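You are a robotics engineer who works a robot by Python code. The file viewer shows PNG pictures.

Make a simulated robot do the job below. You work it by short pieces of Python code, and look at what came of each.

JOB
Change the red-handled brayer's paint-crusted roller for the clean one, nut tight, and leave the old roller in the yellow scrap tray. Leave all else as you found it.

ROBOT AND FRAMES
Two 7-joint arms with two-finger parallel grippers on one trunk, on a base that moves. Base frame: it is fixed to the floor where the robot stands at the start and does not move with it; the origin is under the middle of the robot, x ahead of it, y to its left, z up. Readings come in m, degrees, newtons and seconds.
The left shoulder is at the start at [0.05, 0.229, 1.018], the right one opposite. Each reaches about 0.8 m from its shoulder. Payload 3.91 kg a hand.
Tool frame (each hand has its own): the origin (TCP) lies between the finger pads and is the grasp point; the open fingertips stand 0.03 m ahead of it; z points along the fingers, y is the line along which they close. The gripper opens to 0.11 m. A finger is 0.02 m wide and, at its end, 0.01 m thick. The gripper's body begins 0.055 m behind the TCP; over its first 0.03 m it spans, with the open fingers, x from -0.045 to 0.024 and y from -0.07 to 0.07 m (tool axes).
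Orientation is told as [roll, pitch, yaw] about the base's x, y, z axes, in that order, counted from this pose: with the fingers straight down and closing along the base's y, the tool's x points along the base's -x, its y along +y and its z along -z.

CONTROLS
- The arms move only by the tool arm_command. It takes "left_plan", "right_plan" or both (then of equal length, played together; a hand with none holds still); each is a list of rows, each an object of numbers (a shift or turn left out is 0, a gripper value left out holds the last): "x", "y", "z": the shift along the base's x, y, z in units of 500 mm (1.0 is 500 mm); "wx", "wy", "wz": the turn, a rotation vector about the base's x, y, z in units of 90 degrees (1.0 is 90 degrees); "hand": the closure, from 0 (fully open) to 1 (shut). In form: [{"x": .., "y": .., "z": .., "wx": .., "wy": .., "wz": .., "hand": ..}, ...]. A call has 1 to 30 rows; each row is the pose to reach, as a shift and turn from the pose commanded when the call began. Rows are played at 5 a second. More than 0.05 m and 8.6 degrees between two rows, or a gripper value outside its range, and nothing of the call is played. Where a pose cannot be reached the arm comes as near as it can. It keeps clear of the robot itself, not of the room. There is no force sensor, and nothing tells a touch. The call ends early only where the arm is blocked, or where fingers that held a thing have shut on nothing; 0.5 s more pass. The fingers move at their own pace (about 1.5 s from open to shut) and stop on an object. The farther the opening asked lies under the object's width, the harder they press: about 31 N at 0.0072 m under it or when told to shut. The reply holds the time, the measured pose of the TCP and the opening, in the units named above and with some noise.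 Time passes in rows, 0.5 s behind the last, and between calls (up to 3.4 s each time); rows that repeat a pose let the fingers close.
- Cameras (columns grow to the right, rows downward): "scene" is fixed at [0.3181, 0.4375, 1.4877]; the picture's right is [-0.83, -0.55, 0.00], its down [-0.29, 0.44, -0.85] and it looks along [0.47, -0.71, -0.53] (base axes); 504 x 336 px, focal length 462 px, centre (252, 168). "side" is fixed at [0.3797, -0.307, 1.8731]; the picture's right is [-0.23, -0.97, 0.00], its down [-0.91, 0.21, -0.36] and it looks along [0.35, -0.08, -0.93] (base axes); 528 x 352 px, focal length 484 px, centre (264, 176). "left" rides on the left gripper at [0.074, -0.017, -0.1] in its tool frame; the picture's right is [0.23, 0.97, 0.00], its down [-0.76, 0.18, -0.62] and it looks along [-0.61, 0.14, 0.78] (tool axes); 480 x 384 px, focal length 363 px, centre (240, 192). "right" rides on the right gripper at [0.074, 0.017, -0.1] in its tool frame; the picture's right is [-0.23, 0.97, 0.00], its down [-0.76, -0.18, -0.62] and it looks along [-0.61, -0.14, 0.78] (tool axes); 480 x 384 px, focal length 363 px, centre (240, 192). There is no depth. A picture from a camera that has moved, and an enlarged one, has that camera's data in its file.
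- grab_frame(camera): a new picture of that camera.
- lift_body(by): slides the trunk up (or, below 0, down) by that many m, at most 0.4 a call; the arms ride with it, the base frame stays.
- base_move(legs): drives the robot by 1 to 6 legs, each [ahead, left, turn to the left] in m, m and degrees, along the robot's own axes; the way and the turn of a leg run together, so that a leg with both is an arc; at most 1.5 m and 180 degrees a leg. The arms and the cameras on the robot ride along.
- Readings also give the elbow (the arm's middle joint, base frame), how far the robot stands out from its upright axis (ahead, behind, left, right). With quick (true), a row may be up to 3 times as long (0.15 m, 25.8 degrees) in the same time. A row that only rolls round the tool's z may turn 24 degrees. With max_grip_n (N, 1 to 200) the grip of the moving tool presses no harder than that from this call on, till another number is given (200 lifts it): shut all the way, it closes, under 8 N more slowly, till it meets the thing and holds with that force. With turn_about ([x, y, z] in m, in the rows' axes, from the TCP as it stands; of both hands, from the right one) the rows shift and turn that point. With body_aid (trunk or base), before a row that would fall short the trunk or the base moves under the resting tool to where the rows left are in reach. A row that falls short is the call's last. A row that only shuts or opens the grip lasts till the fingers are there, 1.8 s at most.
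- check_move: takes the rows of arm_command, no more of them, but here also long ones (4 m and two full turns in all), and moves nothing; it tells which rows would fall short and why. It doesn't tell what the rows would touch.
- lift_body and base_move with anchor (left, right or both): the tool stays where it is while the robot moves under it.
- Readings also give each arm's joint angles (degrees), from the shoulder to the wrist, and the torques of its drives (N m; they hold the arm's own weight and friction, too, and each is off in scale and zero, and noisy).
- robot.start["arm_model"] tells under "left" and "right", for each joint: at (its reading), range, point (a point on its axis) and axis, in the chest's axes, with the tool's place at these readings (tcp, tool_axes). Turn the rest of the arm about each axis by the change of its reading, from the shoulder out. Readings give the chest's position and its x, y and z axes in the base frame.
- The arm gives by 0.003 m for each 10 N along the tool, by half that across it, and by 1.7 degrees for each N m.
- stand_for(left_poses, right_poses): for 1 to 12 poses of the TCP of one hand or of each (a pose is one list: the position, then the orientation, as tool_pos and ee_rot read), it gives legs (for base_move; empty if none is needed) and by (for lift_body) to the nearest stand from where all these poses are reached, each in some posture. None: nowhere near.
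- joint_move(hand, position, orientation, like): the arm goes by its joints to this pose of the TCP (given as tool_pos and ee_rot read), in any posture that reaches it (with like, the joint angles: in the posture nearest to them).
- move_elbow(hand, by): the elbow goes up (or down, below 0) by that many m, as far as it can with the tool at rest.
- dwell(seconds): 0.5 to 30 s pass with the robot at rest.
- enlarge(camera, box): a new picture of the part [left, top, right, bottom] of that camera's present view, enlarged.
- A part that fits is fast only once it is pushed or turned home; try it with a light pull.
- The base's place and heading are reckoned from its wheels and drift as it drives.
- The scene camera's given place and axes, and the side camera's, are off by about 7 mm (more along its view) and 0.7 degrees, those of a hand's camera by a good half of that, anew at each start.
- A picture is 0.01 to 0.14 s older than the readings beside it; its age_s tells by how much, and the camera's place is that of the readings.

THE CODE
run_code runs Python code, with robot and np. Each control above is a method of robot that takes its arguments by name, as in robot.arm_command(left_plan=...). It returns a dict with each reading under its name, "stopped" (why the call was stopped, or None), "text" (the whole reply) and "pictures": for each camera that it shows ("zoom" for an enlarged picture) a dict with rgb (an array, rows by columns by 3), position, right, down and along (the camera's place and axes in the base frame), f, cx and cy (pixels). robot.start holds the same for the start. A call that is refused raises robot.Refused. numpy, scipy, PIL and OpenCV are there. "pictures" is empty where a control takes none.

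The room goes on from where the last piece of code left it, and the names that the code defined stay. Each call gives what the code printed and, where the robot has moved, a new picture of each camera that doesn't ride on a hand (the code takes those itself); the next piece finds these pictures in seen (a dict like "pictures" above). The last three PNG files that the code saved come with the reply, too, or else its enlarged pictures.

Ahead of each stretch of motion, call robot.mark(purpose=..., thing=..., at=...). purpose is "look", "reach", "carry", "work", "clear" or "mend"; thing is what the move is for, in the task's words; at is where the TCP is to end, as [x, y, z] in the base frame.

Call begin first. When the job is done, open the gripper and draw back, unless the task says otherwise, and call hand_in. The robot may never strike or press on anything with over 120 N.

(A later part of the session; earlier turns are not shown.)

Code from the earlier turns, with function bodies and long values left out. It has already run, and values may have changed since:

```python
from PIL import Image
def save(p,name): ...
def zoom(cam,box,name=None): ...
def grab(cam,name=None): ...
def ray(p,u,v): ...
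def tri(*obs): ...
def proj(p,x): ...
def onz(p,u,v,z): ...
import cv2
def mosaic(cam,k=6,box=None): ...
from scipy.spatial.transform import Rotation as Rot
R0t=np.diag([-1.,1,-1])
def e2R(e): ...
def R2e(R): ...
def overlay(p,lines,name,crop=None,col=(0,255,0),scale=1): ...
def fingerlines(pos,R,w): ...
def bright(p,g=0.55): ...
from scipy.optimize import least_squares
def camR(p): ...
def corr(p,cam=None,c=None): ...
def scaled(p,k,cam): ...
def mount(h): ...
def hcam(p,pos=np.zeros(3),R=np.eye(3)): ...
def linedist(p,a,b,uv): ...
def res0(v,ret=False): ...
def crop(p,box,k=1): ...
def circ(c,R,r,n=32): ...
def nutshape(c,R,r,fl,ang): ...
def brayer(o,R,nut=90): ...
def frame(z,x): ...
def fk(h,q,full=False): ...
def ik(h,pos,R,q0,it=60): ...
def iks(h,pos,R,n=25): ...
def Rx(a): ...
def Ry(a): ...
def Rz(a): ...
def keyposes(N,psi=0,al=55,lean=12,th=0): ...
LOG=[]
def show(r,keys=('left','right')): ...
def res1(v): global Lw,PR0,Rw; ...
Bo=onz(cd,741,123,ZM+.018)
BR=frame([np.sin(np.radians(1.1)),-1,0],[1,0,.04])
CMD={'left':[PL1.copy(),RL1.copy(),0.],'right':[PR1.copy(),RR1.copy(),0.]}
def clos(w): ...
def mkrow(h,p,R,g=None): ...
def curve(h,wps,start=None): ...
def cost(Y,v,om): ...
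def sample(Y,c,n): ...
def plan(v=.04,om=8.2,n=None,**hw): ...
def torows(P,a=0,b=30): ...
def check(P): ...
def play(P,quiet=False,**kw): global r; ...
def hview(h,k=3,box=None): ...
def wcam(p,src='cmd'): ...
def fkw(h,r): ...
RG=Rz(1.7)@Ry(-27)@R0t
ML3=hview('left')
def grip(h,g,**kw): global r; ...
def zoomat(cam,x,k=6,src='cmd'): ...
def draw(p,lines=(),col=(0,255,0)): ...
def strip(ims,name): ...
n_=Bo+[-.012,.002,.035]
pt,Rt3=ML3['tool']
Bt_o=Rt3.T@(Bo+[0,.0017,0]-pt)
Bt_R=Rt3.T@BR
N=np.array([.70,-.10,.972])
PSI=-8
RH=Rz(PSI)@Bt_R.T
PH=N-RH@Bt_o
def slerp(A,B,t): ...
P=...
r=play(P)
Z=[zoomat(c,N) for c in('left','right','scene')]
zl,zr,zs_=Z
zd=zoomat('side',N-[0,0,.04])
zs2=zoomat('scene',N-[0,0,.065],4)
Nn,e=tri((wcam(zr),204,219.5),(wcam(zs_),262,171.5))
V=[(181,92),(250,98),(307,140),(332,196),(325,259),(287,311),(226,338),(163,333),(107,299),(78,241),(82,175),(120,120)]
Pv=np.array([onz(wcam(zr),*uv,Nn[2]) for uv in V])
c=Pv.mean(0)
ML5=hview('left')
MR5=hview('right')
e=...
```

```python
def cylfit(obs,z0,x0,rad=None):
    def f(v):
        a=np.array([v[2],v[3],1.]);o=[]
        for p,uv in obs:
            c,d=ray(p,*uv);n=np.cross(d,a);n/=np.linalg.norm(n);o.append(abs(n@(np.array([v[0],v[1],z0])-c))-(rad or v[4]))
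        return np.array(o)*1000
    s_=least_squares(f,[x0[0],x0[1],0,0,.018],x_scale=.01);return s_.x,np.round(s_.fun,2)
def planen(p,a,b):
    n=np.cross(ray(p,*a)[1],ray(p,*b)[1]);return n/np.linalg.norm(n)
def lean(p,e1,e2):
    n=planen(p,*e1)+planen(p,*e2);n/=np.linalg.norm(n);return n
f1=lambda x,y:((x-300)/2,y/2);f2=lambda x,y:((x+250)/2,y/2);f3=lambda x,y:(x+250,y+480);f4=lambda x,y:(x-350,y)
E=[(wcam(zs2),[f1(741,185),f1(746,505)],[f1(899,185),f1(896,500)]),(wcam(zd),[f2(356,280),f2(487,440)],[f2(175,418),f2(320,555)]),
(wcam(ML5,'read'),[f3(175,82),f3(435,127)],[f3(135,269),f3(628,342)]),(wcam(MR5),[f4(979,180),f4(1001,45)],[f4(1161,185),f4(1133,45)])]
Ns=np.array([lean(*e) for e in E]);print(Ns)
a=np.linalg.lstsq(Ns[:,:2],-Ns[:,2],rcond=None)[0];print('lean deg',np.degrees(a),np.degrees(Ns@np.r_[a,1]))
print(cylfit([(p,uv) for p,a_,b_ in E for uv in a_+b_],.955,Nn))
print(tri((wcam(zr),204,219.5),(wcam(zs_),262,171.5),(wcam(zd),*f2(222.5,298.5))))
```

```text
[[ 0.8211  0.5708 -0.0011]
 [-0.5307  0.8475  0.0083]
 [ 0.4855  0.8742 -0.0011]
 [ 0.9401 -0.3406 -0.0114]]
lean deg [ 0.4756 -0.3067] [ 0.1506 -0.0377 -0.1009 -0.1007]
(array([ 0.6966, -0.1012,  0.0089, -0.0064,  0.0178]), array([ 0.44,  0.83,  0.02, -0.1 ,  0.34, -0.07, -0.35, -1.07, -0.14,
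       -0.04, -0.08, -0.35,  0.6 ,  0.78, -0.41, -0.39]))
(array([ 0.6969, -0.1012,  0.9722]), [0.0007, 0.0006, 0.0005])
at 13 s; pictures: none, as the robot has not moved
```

```python
AX=np.array([.008,-.0053,1.]);AX/=np.linalg.norm(AX)
def tiltR(a):
    c=np.cross([0,0,1.],a);n=np.linalg.norm(c);return Rot.from_rotvec(c/n*np.arcsin(n)).as_matrix() if n>1e-9 else np.eye(3)
def Rnut(y,ax=None):return tiltR(AX if ax is None else ax)@Rz(y)@R0t
YAW=-98.
def rollplan(p1,y1,g=None,step=22,pfun=None):
    p0,R0_,g0=CMD['right'];a0=-R0_[:,2]
    n=max(2,int(np.ceil(abs(y1-YAW)/step))+1);w=np.ones(n)
    if n>2:w[0]=w[-1]=.5
    S=np.cumsum(w)/w.sum();L=[]
    for s_ in S:
        a=a0+(AX-a0)*s_;a/=np.linalg.norm(a)
        L.append((p0+(np.array(p1)-p0)*(pfun(s_) if pfun else s_),Rnut(YAW+(y1-YAW)*s_,a),g0 if g is None else g0+(g-g0)*s_))
    return {'right':L}
def roll(p1,y1,g=None,step=22,pfun=None,quiet=False,**kw):
    global YAW
    r=play(rollplan(p1,y1,g,step,pfun),quiet=quiet,**kw);YAW=y1;return r
Nn=np.array([.6965,-.1008,.9728])
robot.mark(purpose='reach',thing='nut',at=(Nn+AX*.021).tolist())
try: r=roll(Nn+AX*.034,-265.8,clos(.04))
except robot.Refused as e: print('refused',e)
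else:
    Z2=[zoomat(c,Nn+[0,0,dz]) for c,dz in(('left',0),('right',0),('scene',0))]
    strip([draw(wcam(z),[[Nn]]+fingerlines(*CMD['right'][:2],r['right_gripper_width'])) for z in Z2],'a.png')
    print(Z2[1]['tool'][0]-CMD['right'][0])
```

```text
refused row 1 steps farther than a row can; nothing moved
at 13 s; pictures: scene, side
```

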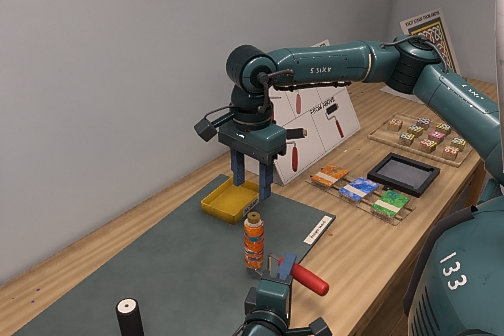

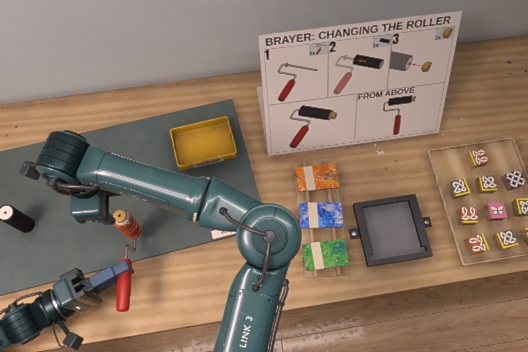

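```python
r=roll(Nn+AX*.034,-265.8,clos(.04),step=8.4)
Z2=[zoomat(c,Nn) for c in('left','right','scene')]
strip([draw(wcam(z),[[Nn]]+fingerlines(*CMD['right'][:2],r['right_gripper_width'])) for z in Z2],'a.png')
print(Z2[1]['tool'][0]-CMD['right'][0],fkw('right',r)[0]-CMD['right'][0],Z2[0]['cx'],Z2[0]['cy'])
```

```text
t 18.1 stopped None chest [0.2267, 0.0219, 1.1369]
  left [0.6038, -0.0655, 0.9092] [-89.5, 0.4, 16.6] w 0.024 q [39.1, 32.2, -76.7, 110.6, 24.8, 0.1, 110.8] tq [14.41, -0.57, 6.23, 5.27, 0.01, 1.7, -0.16]
  right [0.6968, -0.1002, 1.0069] [0.5, -0.3, 93.9] w 0.0412 q [112.2, 30.8, -108.9, 95.3, -71.1, 81.6, 146.2] tq [12.38, -0.92, 7.07, -1.92, 0.14, -0.15, 0.07]
  err left [-0.9  1.5  1.3] [0.23 0.22 0.  ]
  err right [0.  0.8 0.1] [-0.04  0.06 -0.3 ]
[-0.0008  0.0007 -0.    ] [0.0019 0.0012 0.0007] 1068.0 54.0
at 18 s; pictures: scene, side, a.png
```

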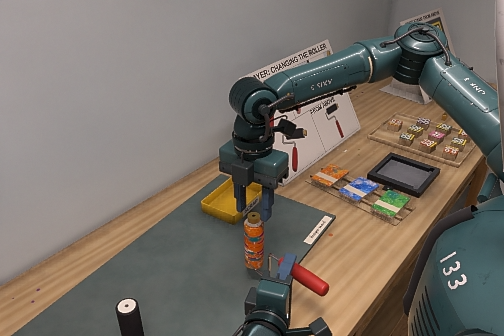

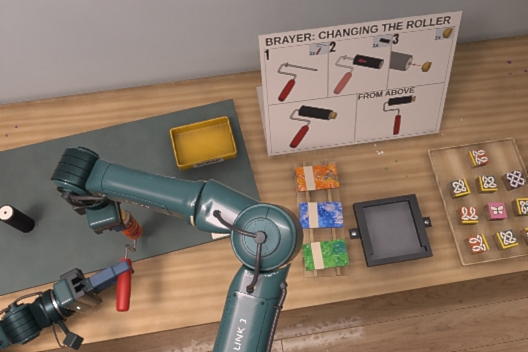

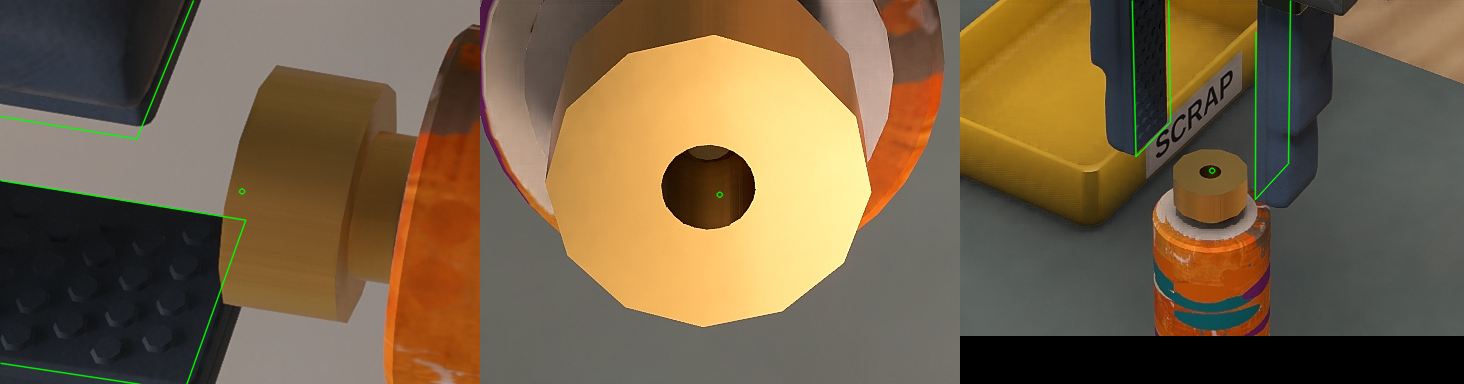

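```python
PN=Nn+[.0007,-.0007,0]+AX*.0195
r=play({'right':[(CMD['right'][0]*.4+PN*.6,Rnut(YAW),CMD['right'][2]),(PN,Rnut(YAW),CMD['right'][2])]},quiet=True)
grip('right',1)
def boxof(z,W,H): 
    k=6;x0=W/2-z['cx']/k;y0=H/2-z['cy']/k;return [x0,y0,x0+W/k,y0+H/k]
BOX={'left':boxof(Z2[0],480,384),'right':None,'scene':boxof(Z2[2],504,336)}
BOX['right']=boxof(zoomat('right',Nn),480,384)
def tag(q,cam):
    q['cam']=cam
    if cam in CMD:
        t,M=mount(cam);R=camR(q)@M.T
        q['tool']=(q['position']-R@t,R);q['cmd']=(CMD[cam][0].copy(),CMD[cam][1].copy());q['read']=(np.array(r[cam+'_tool_pos']),e2R(r[cam+'_ee_rot']))
    return q
HIST=[]
def look3(name='a.png'):
    Z=[tag(zoom(c,BOX[c]),c) for c in('left','right','scene')];HIST.append(Z)
    p,R,_=CMD['right']
    strip([draw(wcam(Z[0]),[[Nn]]),draw(wcam(Z[1]),[[p+R[:,2]*.0195]]),Z[2]['rgb'][:,130:380]],name);return Z
Z3=look3();show(r)
```

```text
grip right 0.0214 t 19.5 None err [0.4 1.1 0.2]
t 19.5 stopped None chest [0.2266, 0.0218, 1.1369]
  left [0.6053, -0.066, 0.9085] [-89.5, 0.5, 16.6] w 0.024 q [39.1, 32.2, -76.7, 110.6, 24.8, 0.1, 110.8] tq [13.73, -0.92, 6.18, 5.07, -0.03, 1.82, -0.21]
  right [0.6978, -0.1005, 0.9925] [0.6, -0.3, 94.0] w 0.0214 q [110.8, 30.8, -109.6, 95.6, -72.4, 80.2, 146.3] tq [12.68, -0.73, 7.42, -1.66, 0.1, -0.09, 0.1]
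at 20 s; pictures: scene, side, a.png
```

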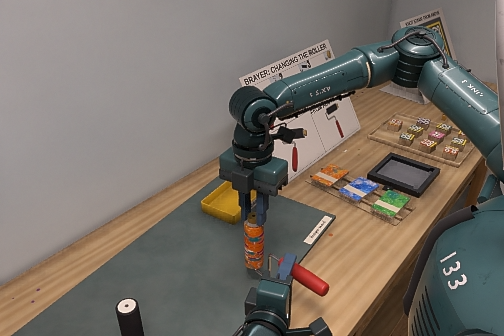

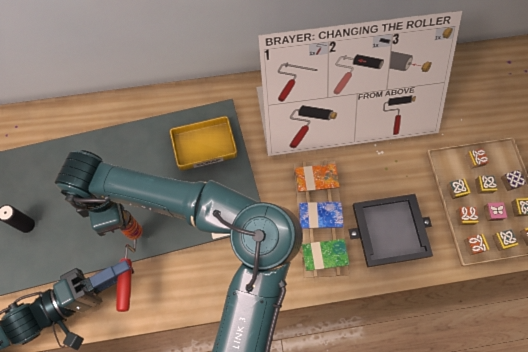

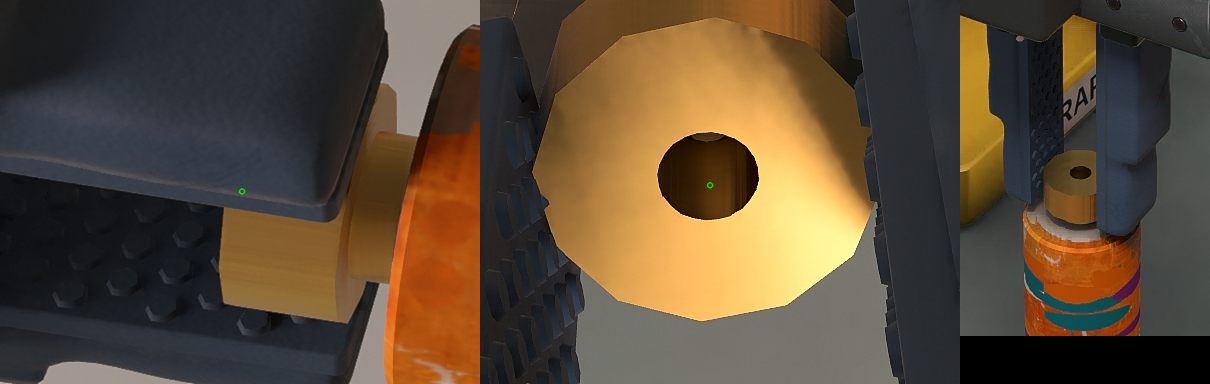

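```python
robot.mark(purpose='work',thing='nut',at=PN.tolist())
r=roll(PN+AX*.0001,YAW+60,step=8)
Z4=look3()
```

```text
t 21.7 stopped None chest [0.2266, 0.0218, 1.1369]
  left [0.6055, -0.0669, 0.9085] [-89.4, 0.4, 16.5] w 0.024 q [39.2, 32.1, -76.8, 110.5, 24.8, 0.0, 110.8] tq [14.59, -1.09, 6.21, 5.67, -0.15, 1.99, -0.39]
  right [0.6976, -0.1025, 0.9921] [-0.3, -0.6, 154.1] w 0.0214 q [106.5, 32.3, -103.8, 95.9, -76.0, 83.6, 87.1] tq [12.65, 0.39, 7.41, -1.36, -0.31, 0.04, 0.08]
  err left [0.8 0.1 0.6] [ 0.33  0.24 -0.1 ]
  err right [ 0.2 -0.9 -0.3] [ 0.23 -0.05 -0.1 ]
at 22 s; pictures: scene, side, a.png
```

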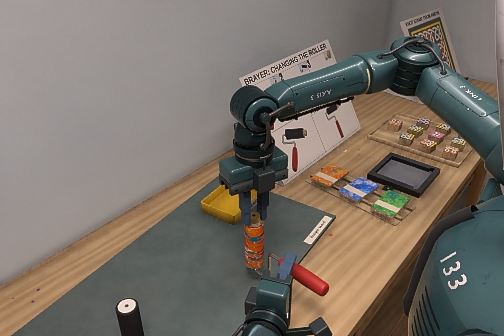

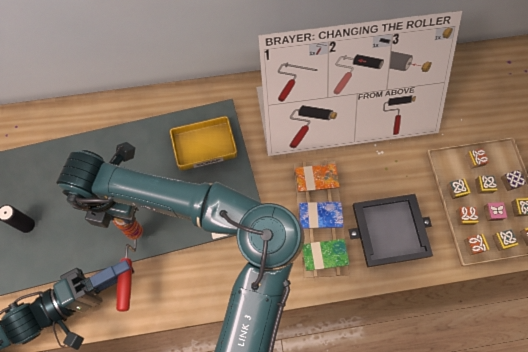

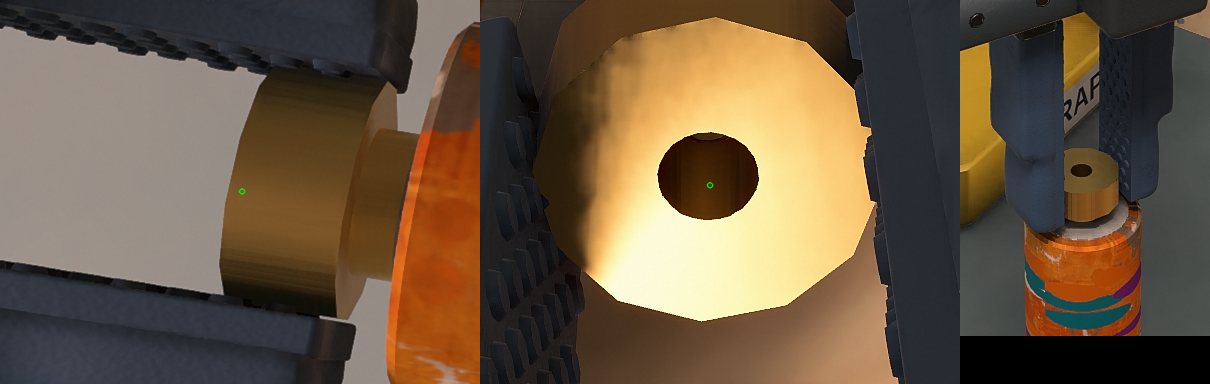

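```python
def shift(a,b,box):
    A=cv2.cvtColor(a['rgb'],cv2.COLOR_RGB2LAB).astype(np.float32);B=cv2.cvtColor(b['rgb'],cv2.COLOR_RGB2LAB).astype(np.float32)
    T=A[box[1]:box[3],box[0]:box[2]];m=cv2.matchTemplate(B,T,cv2.TM_CCOEFF_NORMED);y,x=np.unravel_index(m.argmax(),m.shape)
    def sub(u,v,w):return .5*(u-w)/(u-2*v+w)
    dx=sub(*m[y,x-1:x+2]) if 0<x<m.shape[1]-1 else 0;dy=sub(*m[y-1:y+2,x]) if 0<y<m.shape[0]-1 else 0
    return np.round([x+dx-box[0],y+dy-box[1],m.max()],2)
print('roller',shift(Z2[0],Z3[0],[415,90,465,370]),shift(Z2[0],Z4[0],[415,90,465,370]))
strip([cv2.resize(bright(z[0],.7)['rgb'][180:345,205:425],None,fx=3,fy=3,interpolation=cv2.INTER_CUBIC) for z in(Z2,Z4)],'a.png')
print(proj(wcam(Z4[0]),Nn-[0,0,.014])-proj(wcam(Z4[0]),Nn-[0,0,.013]))
```

```text
roller [-0.21  0.59  0.81] [ 2.39 -1.86  0.97]
[11.0033  1.7908]
at 22 s; pictures: a.png
```

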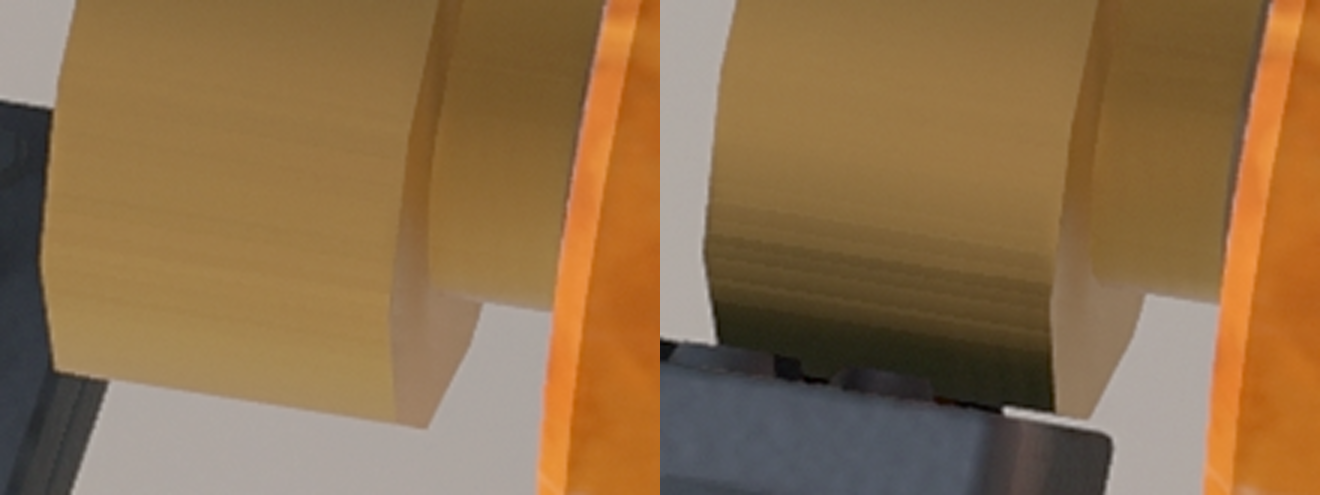

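```python
TURN=60.;PITCH=.001;BIAS=.0005
def pn(t,b=None):return PN+AX*(PITCH*t/360+(BIAS if b is None else b))
try:
    r=roll(pn(300),YAW+240,step=22);TURN=300.
    Z5=look3();print('roller',shift(Z2[0],Z5[0],[415,90,465,370]))
except robot.Refused as e: print('refused',e)
```

```text
t 24.6 stopped None chest [0.2254, 0.0205, 1.1349]
  left [0.6052, -0.0668, 0.9084] [-89.4, 0.2, 16.5] w 0.024 q [39.3, 32.2, -76.9, 110.6, 24.7, 0.1, 110.7] tq [14.5, -0.2, 6.97, 4.98, -0.06, 1.98, -0.24]
  right [0.6973, -0.1021, 0.9942] [0.6, 0.2, 34.3] w 0.0214 q [97.5, 33.3, -91.4, 95.8, -83.0, 91.8, -151.5] tq [12.37, 0.31, 7.6, -0.88, 0.19, 0.07, 0.02]
  err left [0.5 0.2 0.5] [ 0.39  0.05 -0.1 ]
  err right [-0.1 -0.5  0.6] [0.08 0.04 0.1 ]
roller [ 3.36 -2.91  0.96]
at 25 s; pictures: scene, side, a.png
```

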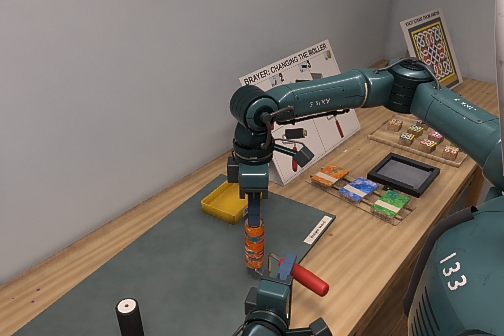

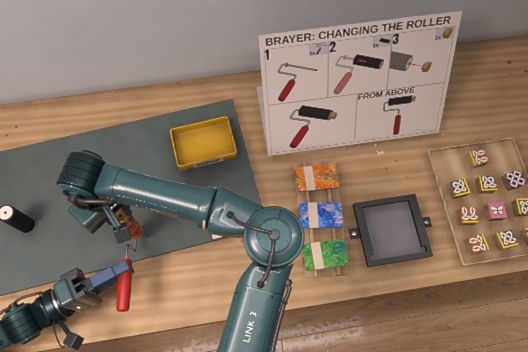

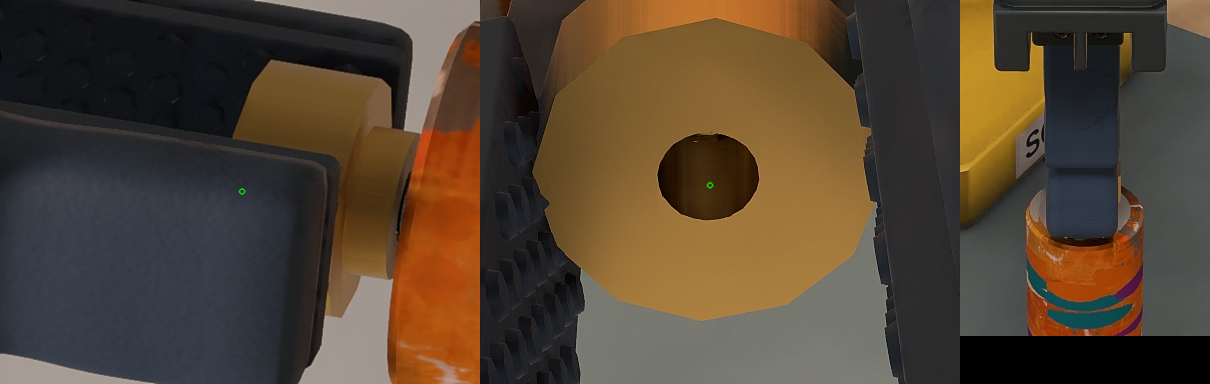

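```python
def rewind(p1,dy,w=.032):
    global YAW
    p,R,g=CMD['right'];P=rollplan(p1,YAW+dy,step=23.5)
    P['right']=[(p,R,clos(w))]+[(a,b,clos(w)) for a,b,_ in P['right']]
    r=play(P,quiet=True);YAW+=dy;return r
def stroke(p1,dy,step=23.5,**kw):
    global YAW
    p,R,g=CMD['right'];P=rollplan(p1,YAW+dy,step=step)
    P['right']=[(p,R,1.)]+[(a,b,1.) for a,b,_ in P['right']]
    r=play(P,**kw);YAW+=dy;return r
r=rewind(pn(TURN,0),-300);show(r,['right'])
Z6=look3();print('roller',shift(Z2[0],Z6[0],[415,90,465,370]))
```

```text
t 28.3 stopped None chest [0.2254, 0.0206, 1.1347]
  right [0.6966, -0.1016, 0.9927] [0.4, -0.4, 94.1] w 0.0324 q [110.0, 31.2, -108.2, 95.8, -73.0, 81.1, 146.4] tq [12.81, -0.87, 7.55, -1.89, 0.15, 0.0, 0.03]
roller [ 2.85 -2.47  0.81]
at 28 s; pictures: scene, side, a.png
```

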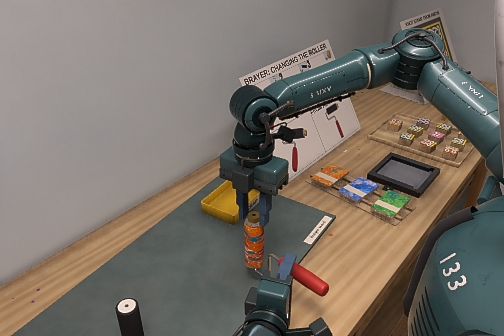

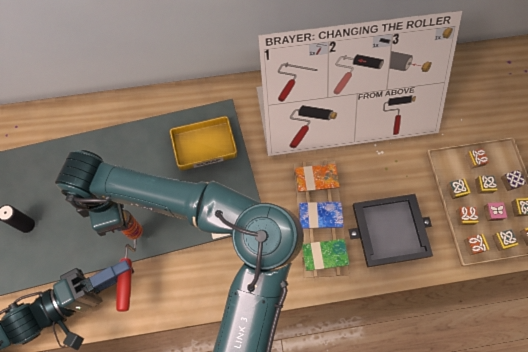

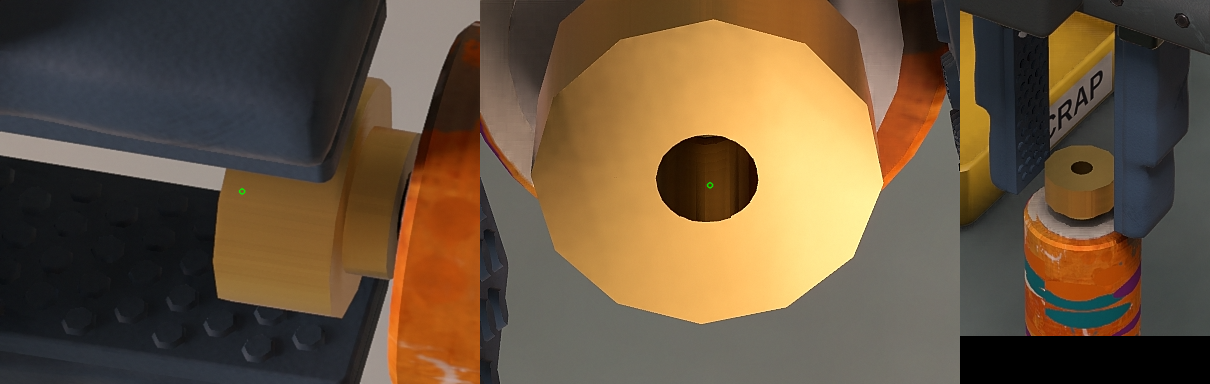

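```python
BIAS=.0008
r=stroke(pn(TURN+300),300);TURN+=300
Z7=look3();print('roller',shift(Z2[0],Z7[0],[415,90,465,370]))
```

```text
t 31.9 stopped None chest [0.2254, 0.0205, 1.1354]
  left [0.605, -0.0668, 0.9089] [-89.7, -0.1, 16.6] w 0.024 q [39.1, 32.1, -76.7, 110.5, 24.5, 0.4, 110.5] tq [14.01, -0.38, 5.83, 4.2, 0.05, 1.45, -0.06]
  right [0.697, -0.1017, 0.9944] [0.4, -0.2, 34.5] w 0.0216 q [97.8, 33.3, -91.7, 96.1, -82.9, 91.6, -151.5] tq [12.65, 0.05, 8.01, -0.31, 0.15, 0.14, 0.05]
  err left [0.3 0.2 1. ] [ 0.19 -0.32  0.01]
  err right [-0.4 -0.1 -0.4] [ 0.14 -0.4   0.3 ]
roller [ 4.26 -3.14  0.97]
at 32 s; pictures: scene, side, a.png
```

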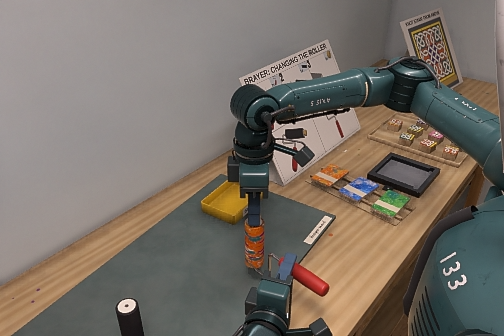

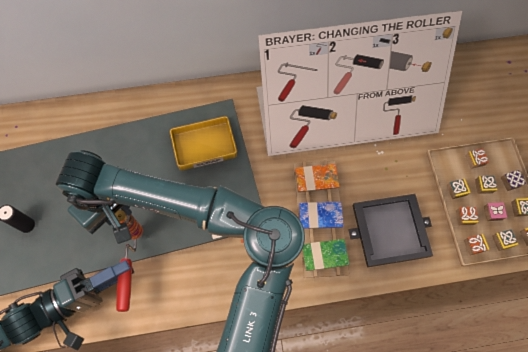

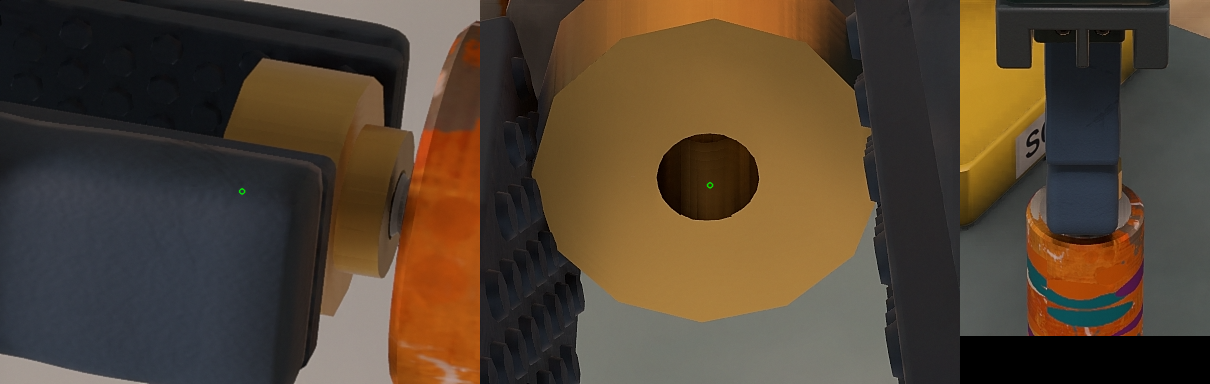

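```python
r=rewind(pn(TURN,0),-300)
r=stroke(pn(TURN+300),300);TURN+=300
Z8=look3();print('roller',shift(Z7[0],Z8[0],[420,90,470,370]),'nut',shift(Z7[0],Z8[0],[245,50,392,150]))
```

```text
t 39.5 stopped None chest [0.2245, 0.0208, 1.1363]
  left [0.6053, -0.0655, 0.9089] [-89.9, 0.2, 16.7] w 0.024 q [38.9, 32.1, -76.6, 110.4, 24.5, 0.4, 110.5] tq [12.92, -0.56, 4.55, 4.69, 0.04, 1.21, -0.13]
  right [0.6983, -0.101, 0.9959] [0.5, 0.0, 34.4] w 0.0216 q [97.4, 33.1, -91.2, 95.7, -83.2, 92.0, -151.6] tq [14.01, 0.37, 8.51, -0.77, -0.11, 0.05, 0.07]
  err left [0.6 1.5 1. ] [-0.09 -0.09  0.11]
  err right [0.9 0.6 0.3] [ 0.11 -0.18  0.2 ]
roller [ 0.83 -0.28  1.  ] nut [-8.16 -1.83  0.99]
at 39 s; pictures: scene, side, a.png
```

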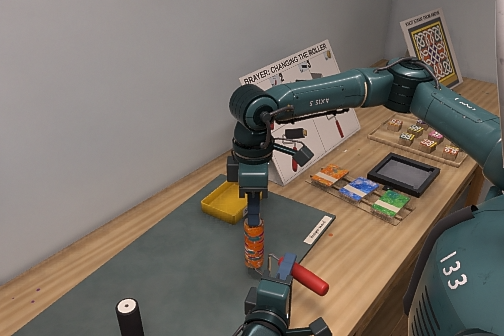

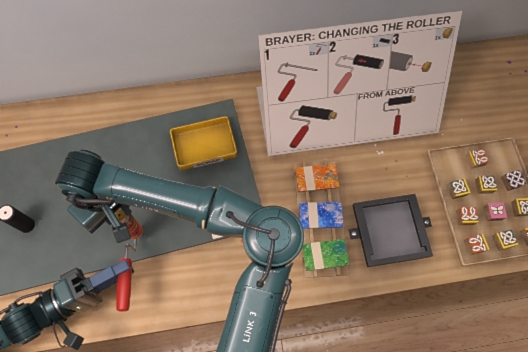

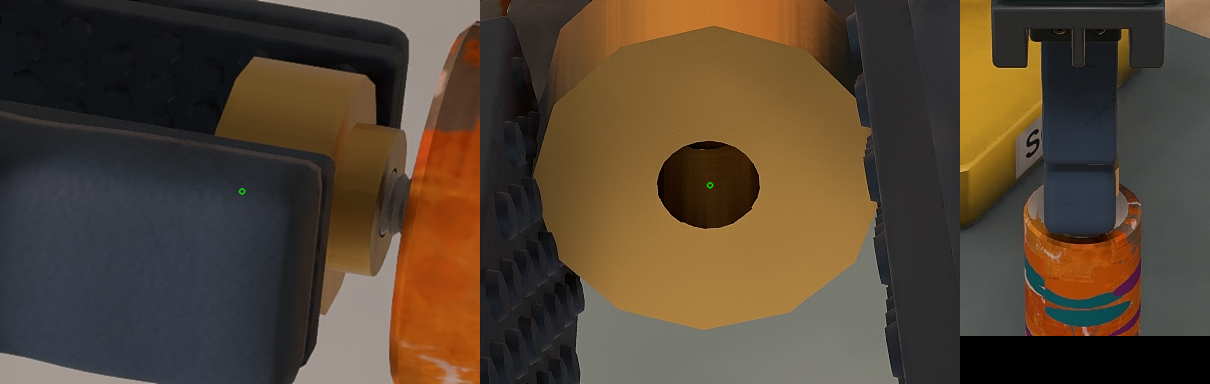

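```python
r=rewind(pn(TURN,0),-300)
r=stroke(pn(TURN+300),300);TURN+=300
Z9=look3();print('roller',shift(Z8[0],Z9[0],[420,90,470,370]),'nut',shift(Z8[0],Z9[0],[237,50,384,150]))
```

```text
t 46.8 stopped None chest [0.2256, 0.0211, 1.1364]
  left [0.605, -0.0656, 0.9085] [-89.6, 0.0, 16.5] w 0.024 q [39.3, 32.2, -76.8, 110.5, 24.7, 0.2, 110.7] tq [13.67, -0.63, 6.21, 4.72, -0.02, 1.59, -0.2]
  right [0.6976, -0.1016, 0.9965] [0.6, 0.0, 34.3] w 0.0216 q [97.3, 33.3, -90.7, 95.7, -83.1, 92.4, -151.5] tq [12.55, 0.09, 7.81, -0.92, 0.0, 0.17, 0.06]
  err left [0.3 1.4 0.6] [ 0.25 -0.2  -0.09]
  err right [0.2 0.  0.1] [ 0.19 -0.12  0.1 ]
roller [ 0.98 -0.18  0.99] nut [-7.81 -1.82  0.98]
at 47 s; pictures: scene, side, a.png
```

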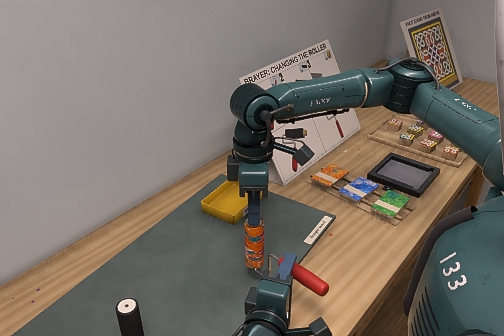

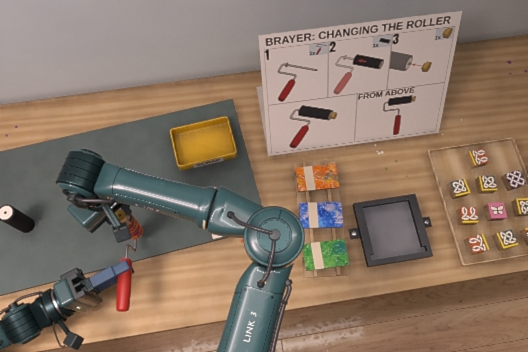

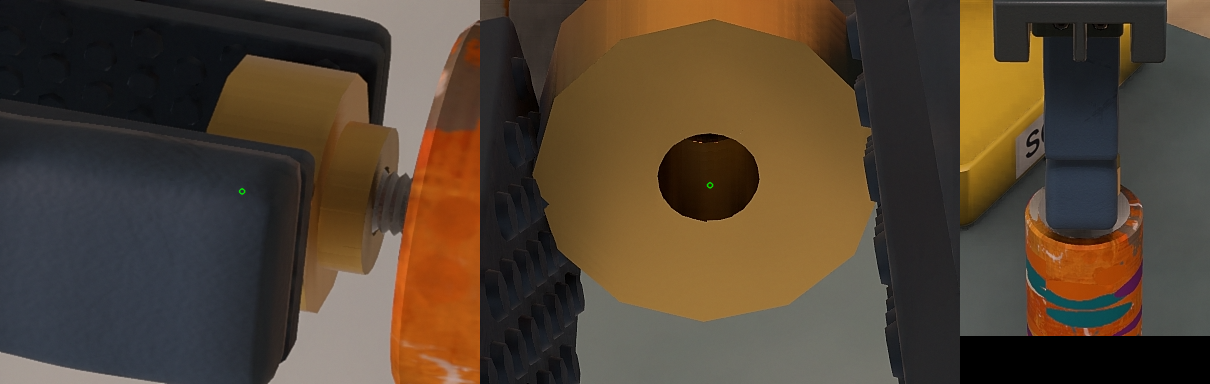

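```python
r=rewind(pn(TURN,-.0003),-300)
Zo=[tag(zoom(c,BOX[c]),c) for c in('left','right')]
r=stroke(pn(TURN+300),300);TURN+=300
Z10=look3();print('roller',shift(Z9[0],Z10[0],[420,90,470,370]),'nut',shift(Z9[0],Z10[0],[229,48,376,148]))
```

```text
t 54.1 stopped None chest [0.2257, 0.0211, 1.1367]
  left [0.6039, -0.0669, 0.9084] [-89.6, 0.0, 16.5] w 0.024 q [39.2, 32.2, -76.8, 110.5, 24.6, 0.3, 110.6] tq [14.22, 0.18, 6.18, 4.36, 0.05, 1.68, -0.1]
  right [0.698, -0.1021, 0.9983] [0.4, -0.2, 34.3] w 0.0213 q [97.6, 33.3, -90.9, 96.0, -83.0, 92.3, -151.5] tq [12.54, 0.0, 7.96, -0.18, 0.18, -0.05, 0.09]
  err left [-0.8  0.1  0.5] [ 0.25 -0.2  -0.09]
  err right [ 0.6 -0.5  1. ] [ 0.14 -0.4   0.1 ]
roller [0.61 0.77 1.  ] nut [-7.84 -3.84  0.98]
at 54 s; pictures: scene, side, a.png
```

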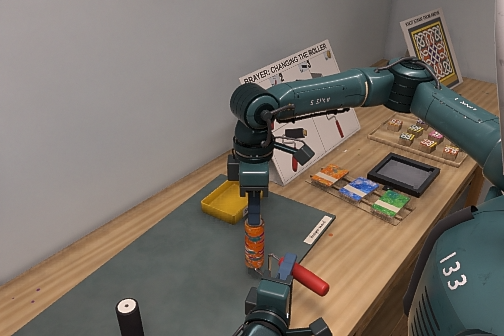

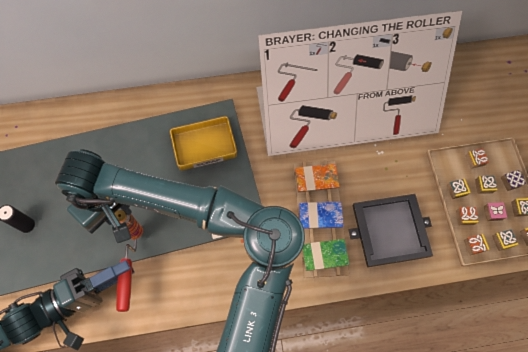

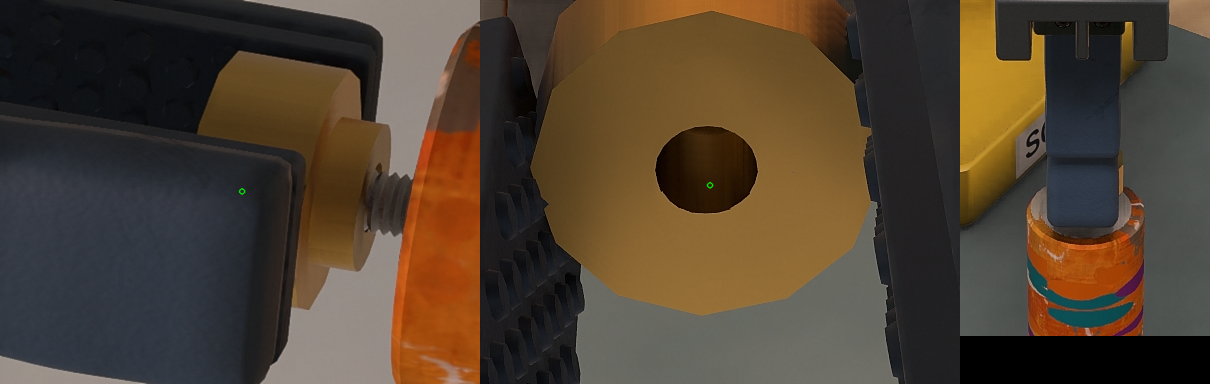

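```python
r=play({'right':[(pn(TURN,.0025),Rnut(YAW),1.)]})
Z11=look3();print('roller',shift(Z10[0],Z11[0],[420,90,470,370]),'nut',shift(Z10[0],Z11[0],[221,44,368,144]))
```

```text
t 54.5 stopped None chest [0.2256, 0.0211, 1.1367]
  left [0.6041, -0.0667, 0.9083] [-89.6, -0.1, 16.7] w 0.024 q [39.2, 32.2, -76.8, 110.5, 24.6, 0.3, 110.6] tq [13.79, -0.16, 6.25, 4.34, 0.03, 1.58, -0.09]
  right [0.697, -0.102, 0.9998] [0.4, -0.1, 34.3] w 0.0213 q [97.7, 33.2, -90.8, 95.8, -82.8, 92.5, -151.4] tq [13.25, -0.73, 7.85, -0.64, 0.25, 0.1, 0.14]
  err left [-0.6  0.3  0.4] [ 0.28 -0.29  0.11]
  err right [-0.4 -0.4  0.8] [ 0.08 -0.32  0.1 ]
roller [ 0.05 -0.09  1.  ] nut [-19.67  -3.94   0.99]
at 55 s; pictures: scene, side, a.png
```

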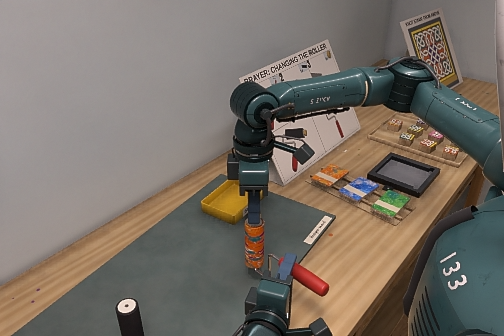

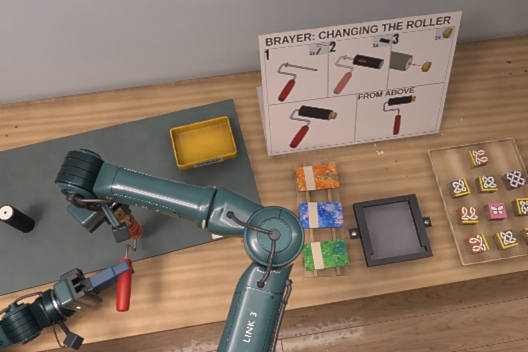

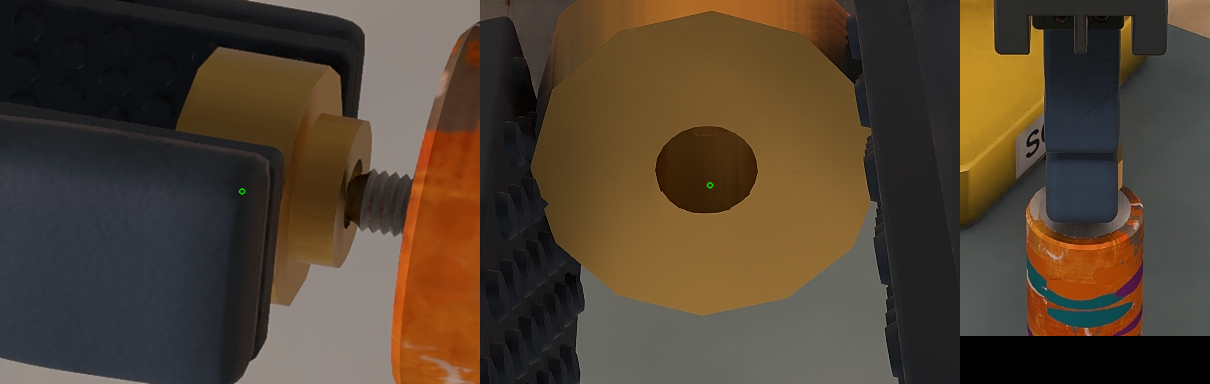

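```python
OFF=dict(cmd=[x.copy() for x in CMD['right'][:2]],Z=Z11,AX=AX.copy())
NP=np.array([.70,-.235,.8408]);p0=CMD['right'][0]
P=plan(right=[(p0+[0,-.001,.014],Rz(25)@R0t),([.699,-.17,.995],Rz(-20)@R0t),([.70,-.228,.91],Rz(-75)@R0t),(NP+[0,0,.004],Rz(-115.8)@R0t)],om=8.4)
check(P)
robot.mark(purpose='carry',thing='nut',at=NP.tolist())
r=play(P);YAW=-115.8
MR6=hview('right');save(crop(MR6,[0,0,1440,860]),'a.png')
zs6=zoomat('scene',NP-[0,0,.03]);zl6=tag(zoom('left',BOX['left']),'left');zs7=tag(zoom('scene',BOX['scene']),'scene')
strip([zs6['rgb'],zl6['rgb'],zs7['rgb']],'b.png')
```

```text
19 rows; every row is in reach
t: 55.6
left_tool_pos: [0.6042, -0.0667, 0.9082]
left_ee_rot: [-89.6, 0.0, 16.7]
left_gripper_width: 0.024
left_joint angles: [39.0, 32.1, -76.6, 110.6, 24.6, 0.1, 110.6]
left_joint torques: [14.0, -1.15, 6.04, 4.96, -0.05, 1.74, -0.2]
left_elbow: [0.4494, 0.3967, 0.9286]
right_tool_pos: [0.6988, -0.122, 1.01]
right_ee_rot: [0.2, -0.1, 7.6]
right_gripper_width: 0.0001
right_joint angles: [99.2, 36.1, -90.8, 96.7, -82.1, 93.5, -126.8]
right_joint torques: [12.38, -0.8, 7.64, -1.03, 0.0, -0.25, 0.11]
right_elbow: [0.5332, -0.3722, 1.179]
right joints allow a turn about the tool's z of: [300.0, -40.0]
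trunk travel left (down, up): [-0.356, 0.147]
robot x, y, heading: [0.2279, 0.0197, 0.2]
stands out: [0.519, 0.295, 0.44, 0.457]
chest position: [0.2256, 0.021, 1.1367]
chest axes: [[1.0, 0.0016, -0.0001], [-0.0016, 1.0, 0.0002], [0.0001, -0.0002, 1.0]]
stopped in row 4 (right hand): the held thing left the tool; the commanded pose is now the measured one
Traceback (most recent call last):
  File "code36", line 7, in <module>
    r=play(P);YAW=-115.8
  File "code17", line 53, in play
    print(r['text']);raise RuntimeError('stopped or off: %s %s'%(r['stopped'],err))
                     ^^^^^^^^^^^^^^^^^^^^^^^^^^^^^^^^^^^^^^^^^^^^^^^^^^^^^^^^^^^^^^
RuntimeError: stopped or off: stopped in row 4 (right hand): the held thing left the tool; the commanded pose is now the measured one {'left': array([-0.0005,  0.0003,  0.0003]), 'right': array([-0.0012,  0.113 ,  0.1652])}
at 56 s; pictures: scene, side
```

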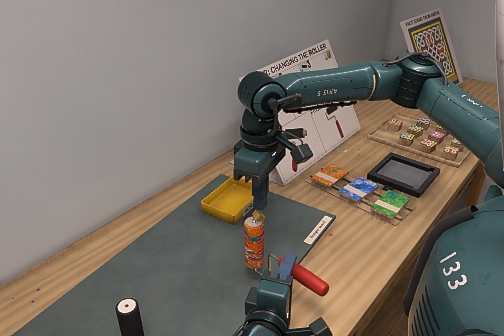

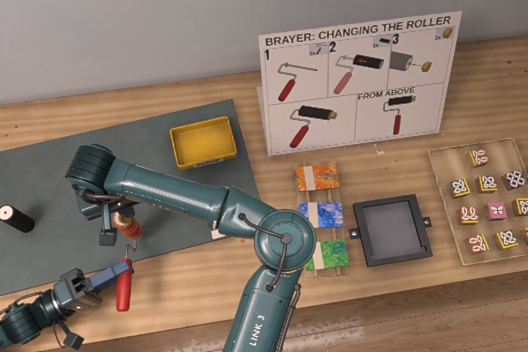

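```python
CMD['right']=[np.array(r['right_tool_pos']),e2R(r['right_ee_rot']),1.];YAW=7.6
print([(np.round(p,4).tolist(),np.round(R2e(R),1).tolist(),g) for p,R,g in P['right'][:5]])
Za=[zoomat('left',Nn,3),zoomat('scene',Nn),zoomat('side',Nn)];strip([z['rgb'] for z in Za],'a.png')
MR6=hview('right');save(crop(MR6,[300,0,1300,700]),'b.png')
print([z['age_s'] for z in Za])
```

```text
[([0.6974, -0.1019, 1.0072], [0.2, 0.1, 30.0], np.float64(1.0)), ([0.6974, -0.1039, 1.0128], [0.0, 0.0, 21.7], np.float64(1.0)), ([0.6976, -0.1122, 1.0114], [0.0, 0.0, 13.4], np.float64(1.0)), ([0.6979, -0.1254, 1.0086], [0.0, 0.0, 5.0], np.float64(1.0)), ([0.6983, -0.1409, 1.0048], [0.0, 0.0, -3.3], np.float64(1.0))]
[0.031, 0.043, 0.043]
at 56 s; pictures: a.png, b.png
```

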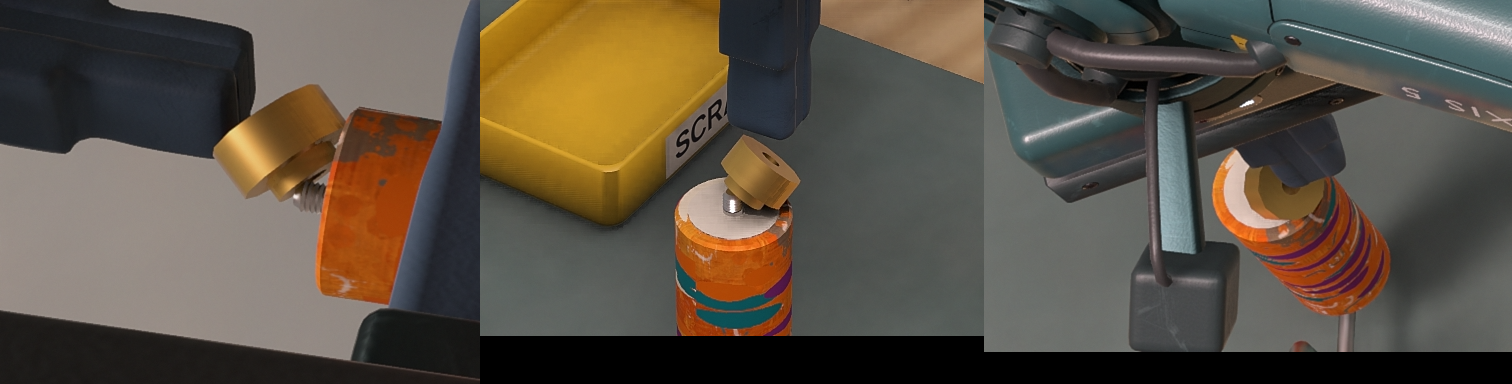

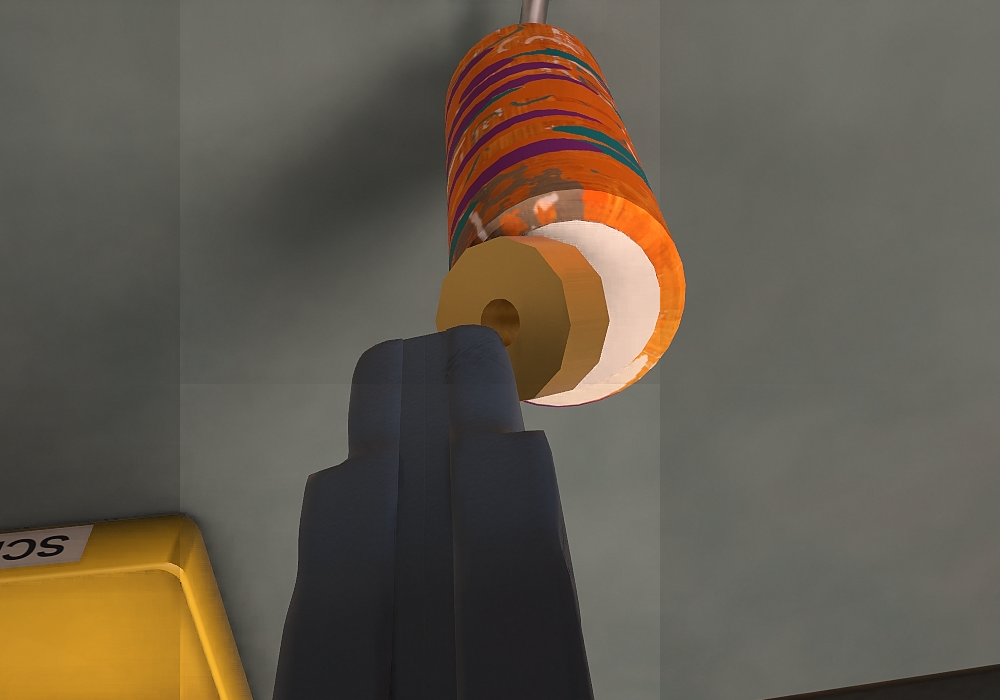

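```python
zl=tag(zoom('left',BOX['left']),'left');print('roller',shift(Z11[0],zl,[420,90,470,370]))
c_=Nn+[0,-.008,-.002]
Zb=[zoomat('left',c_),zoomat('right',c_),zoomat('scene',c_)]
up=lambda im,k=2:cv2.resize(im,None,fx=k,fy=k,interpolation=cv2.INTER_CUBIC)
strip([up(bright(Zb[0],.7)['rgb']),up(bright(Zb[1],.7)['rgb'])],'a.png')
strip([up(bright(Zb[2],.7)['rgb'][90:260,150:330],5)],'b.png')
print(shift(Z11[2],tag(zoom('scene',BOX['scene']),'scene'),[200,260,310,330]))
print(LOG[-1]['text'])
```

```text
roller [9.36 1.22 0.83]
[-1.04  1.15  1.  ]
t: 54.5
left_tool_pos: [0.6041, -0.0667, 0.9083]
left_ee_rot: [-89.6, -0.1, 16.7]
left_gripper_width: 0.024
left_joint angles: [39.2, 32.2, -76.8, 110.5, 24.6, 0.3, 110.6]
left_joint torques: [13.79, -0.16, 6.25, 4.34, 0.03, 1.58, -0.09]
left_elbow: [0.4496, 0.398, 0.9288]
right_tool_pos: [0.697, -0.102, 0.9998]
right_ee_rot: [0.4, -0.1, 34.3]
right_gripper_width: 0.0213
right_joint angles: [97.7, 33.2, -90.8, 95.8, -82.8, 92.5, -151.4]
right_joint torques: [13.25, -0.73, 7.85, -0.64, 0.25, 0.1, 0.14]
right_elbow: [0.541, -0.3628, 1.1708]
right joints allow a turn about the tool's z of: [340.0, -20.0]
trunk travel left (down, up): [-0.356, 0.147]
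robot x, y, heading: [0.2279, 0.0197, 0.2]
stands out: [0.524, 0.295, 0.44, 0.442]
chest position: [0.2256, 0.0211, 1.1367]
chest axes: [[1.0, 0.0016, -0.0001], [-0.0016, 1.0, 0.0], [0.0001, 0.0, 1.0]]
at 56 s; pictures: a.png, b.png
```

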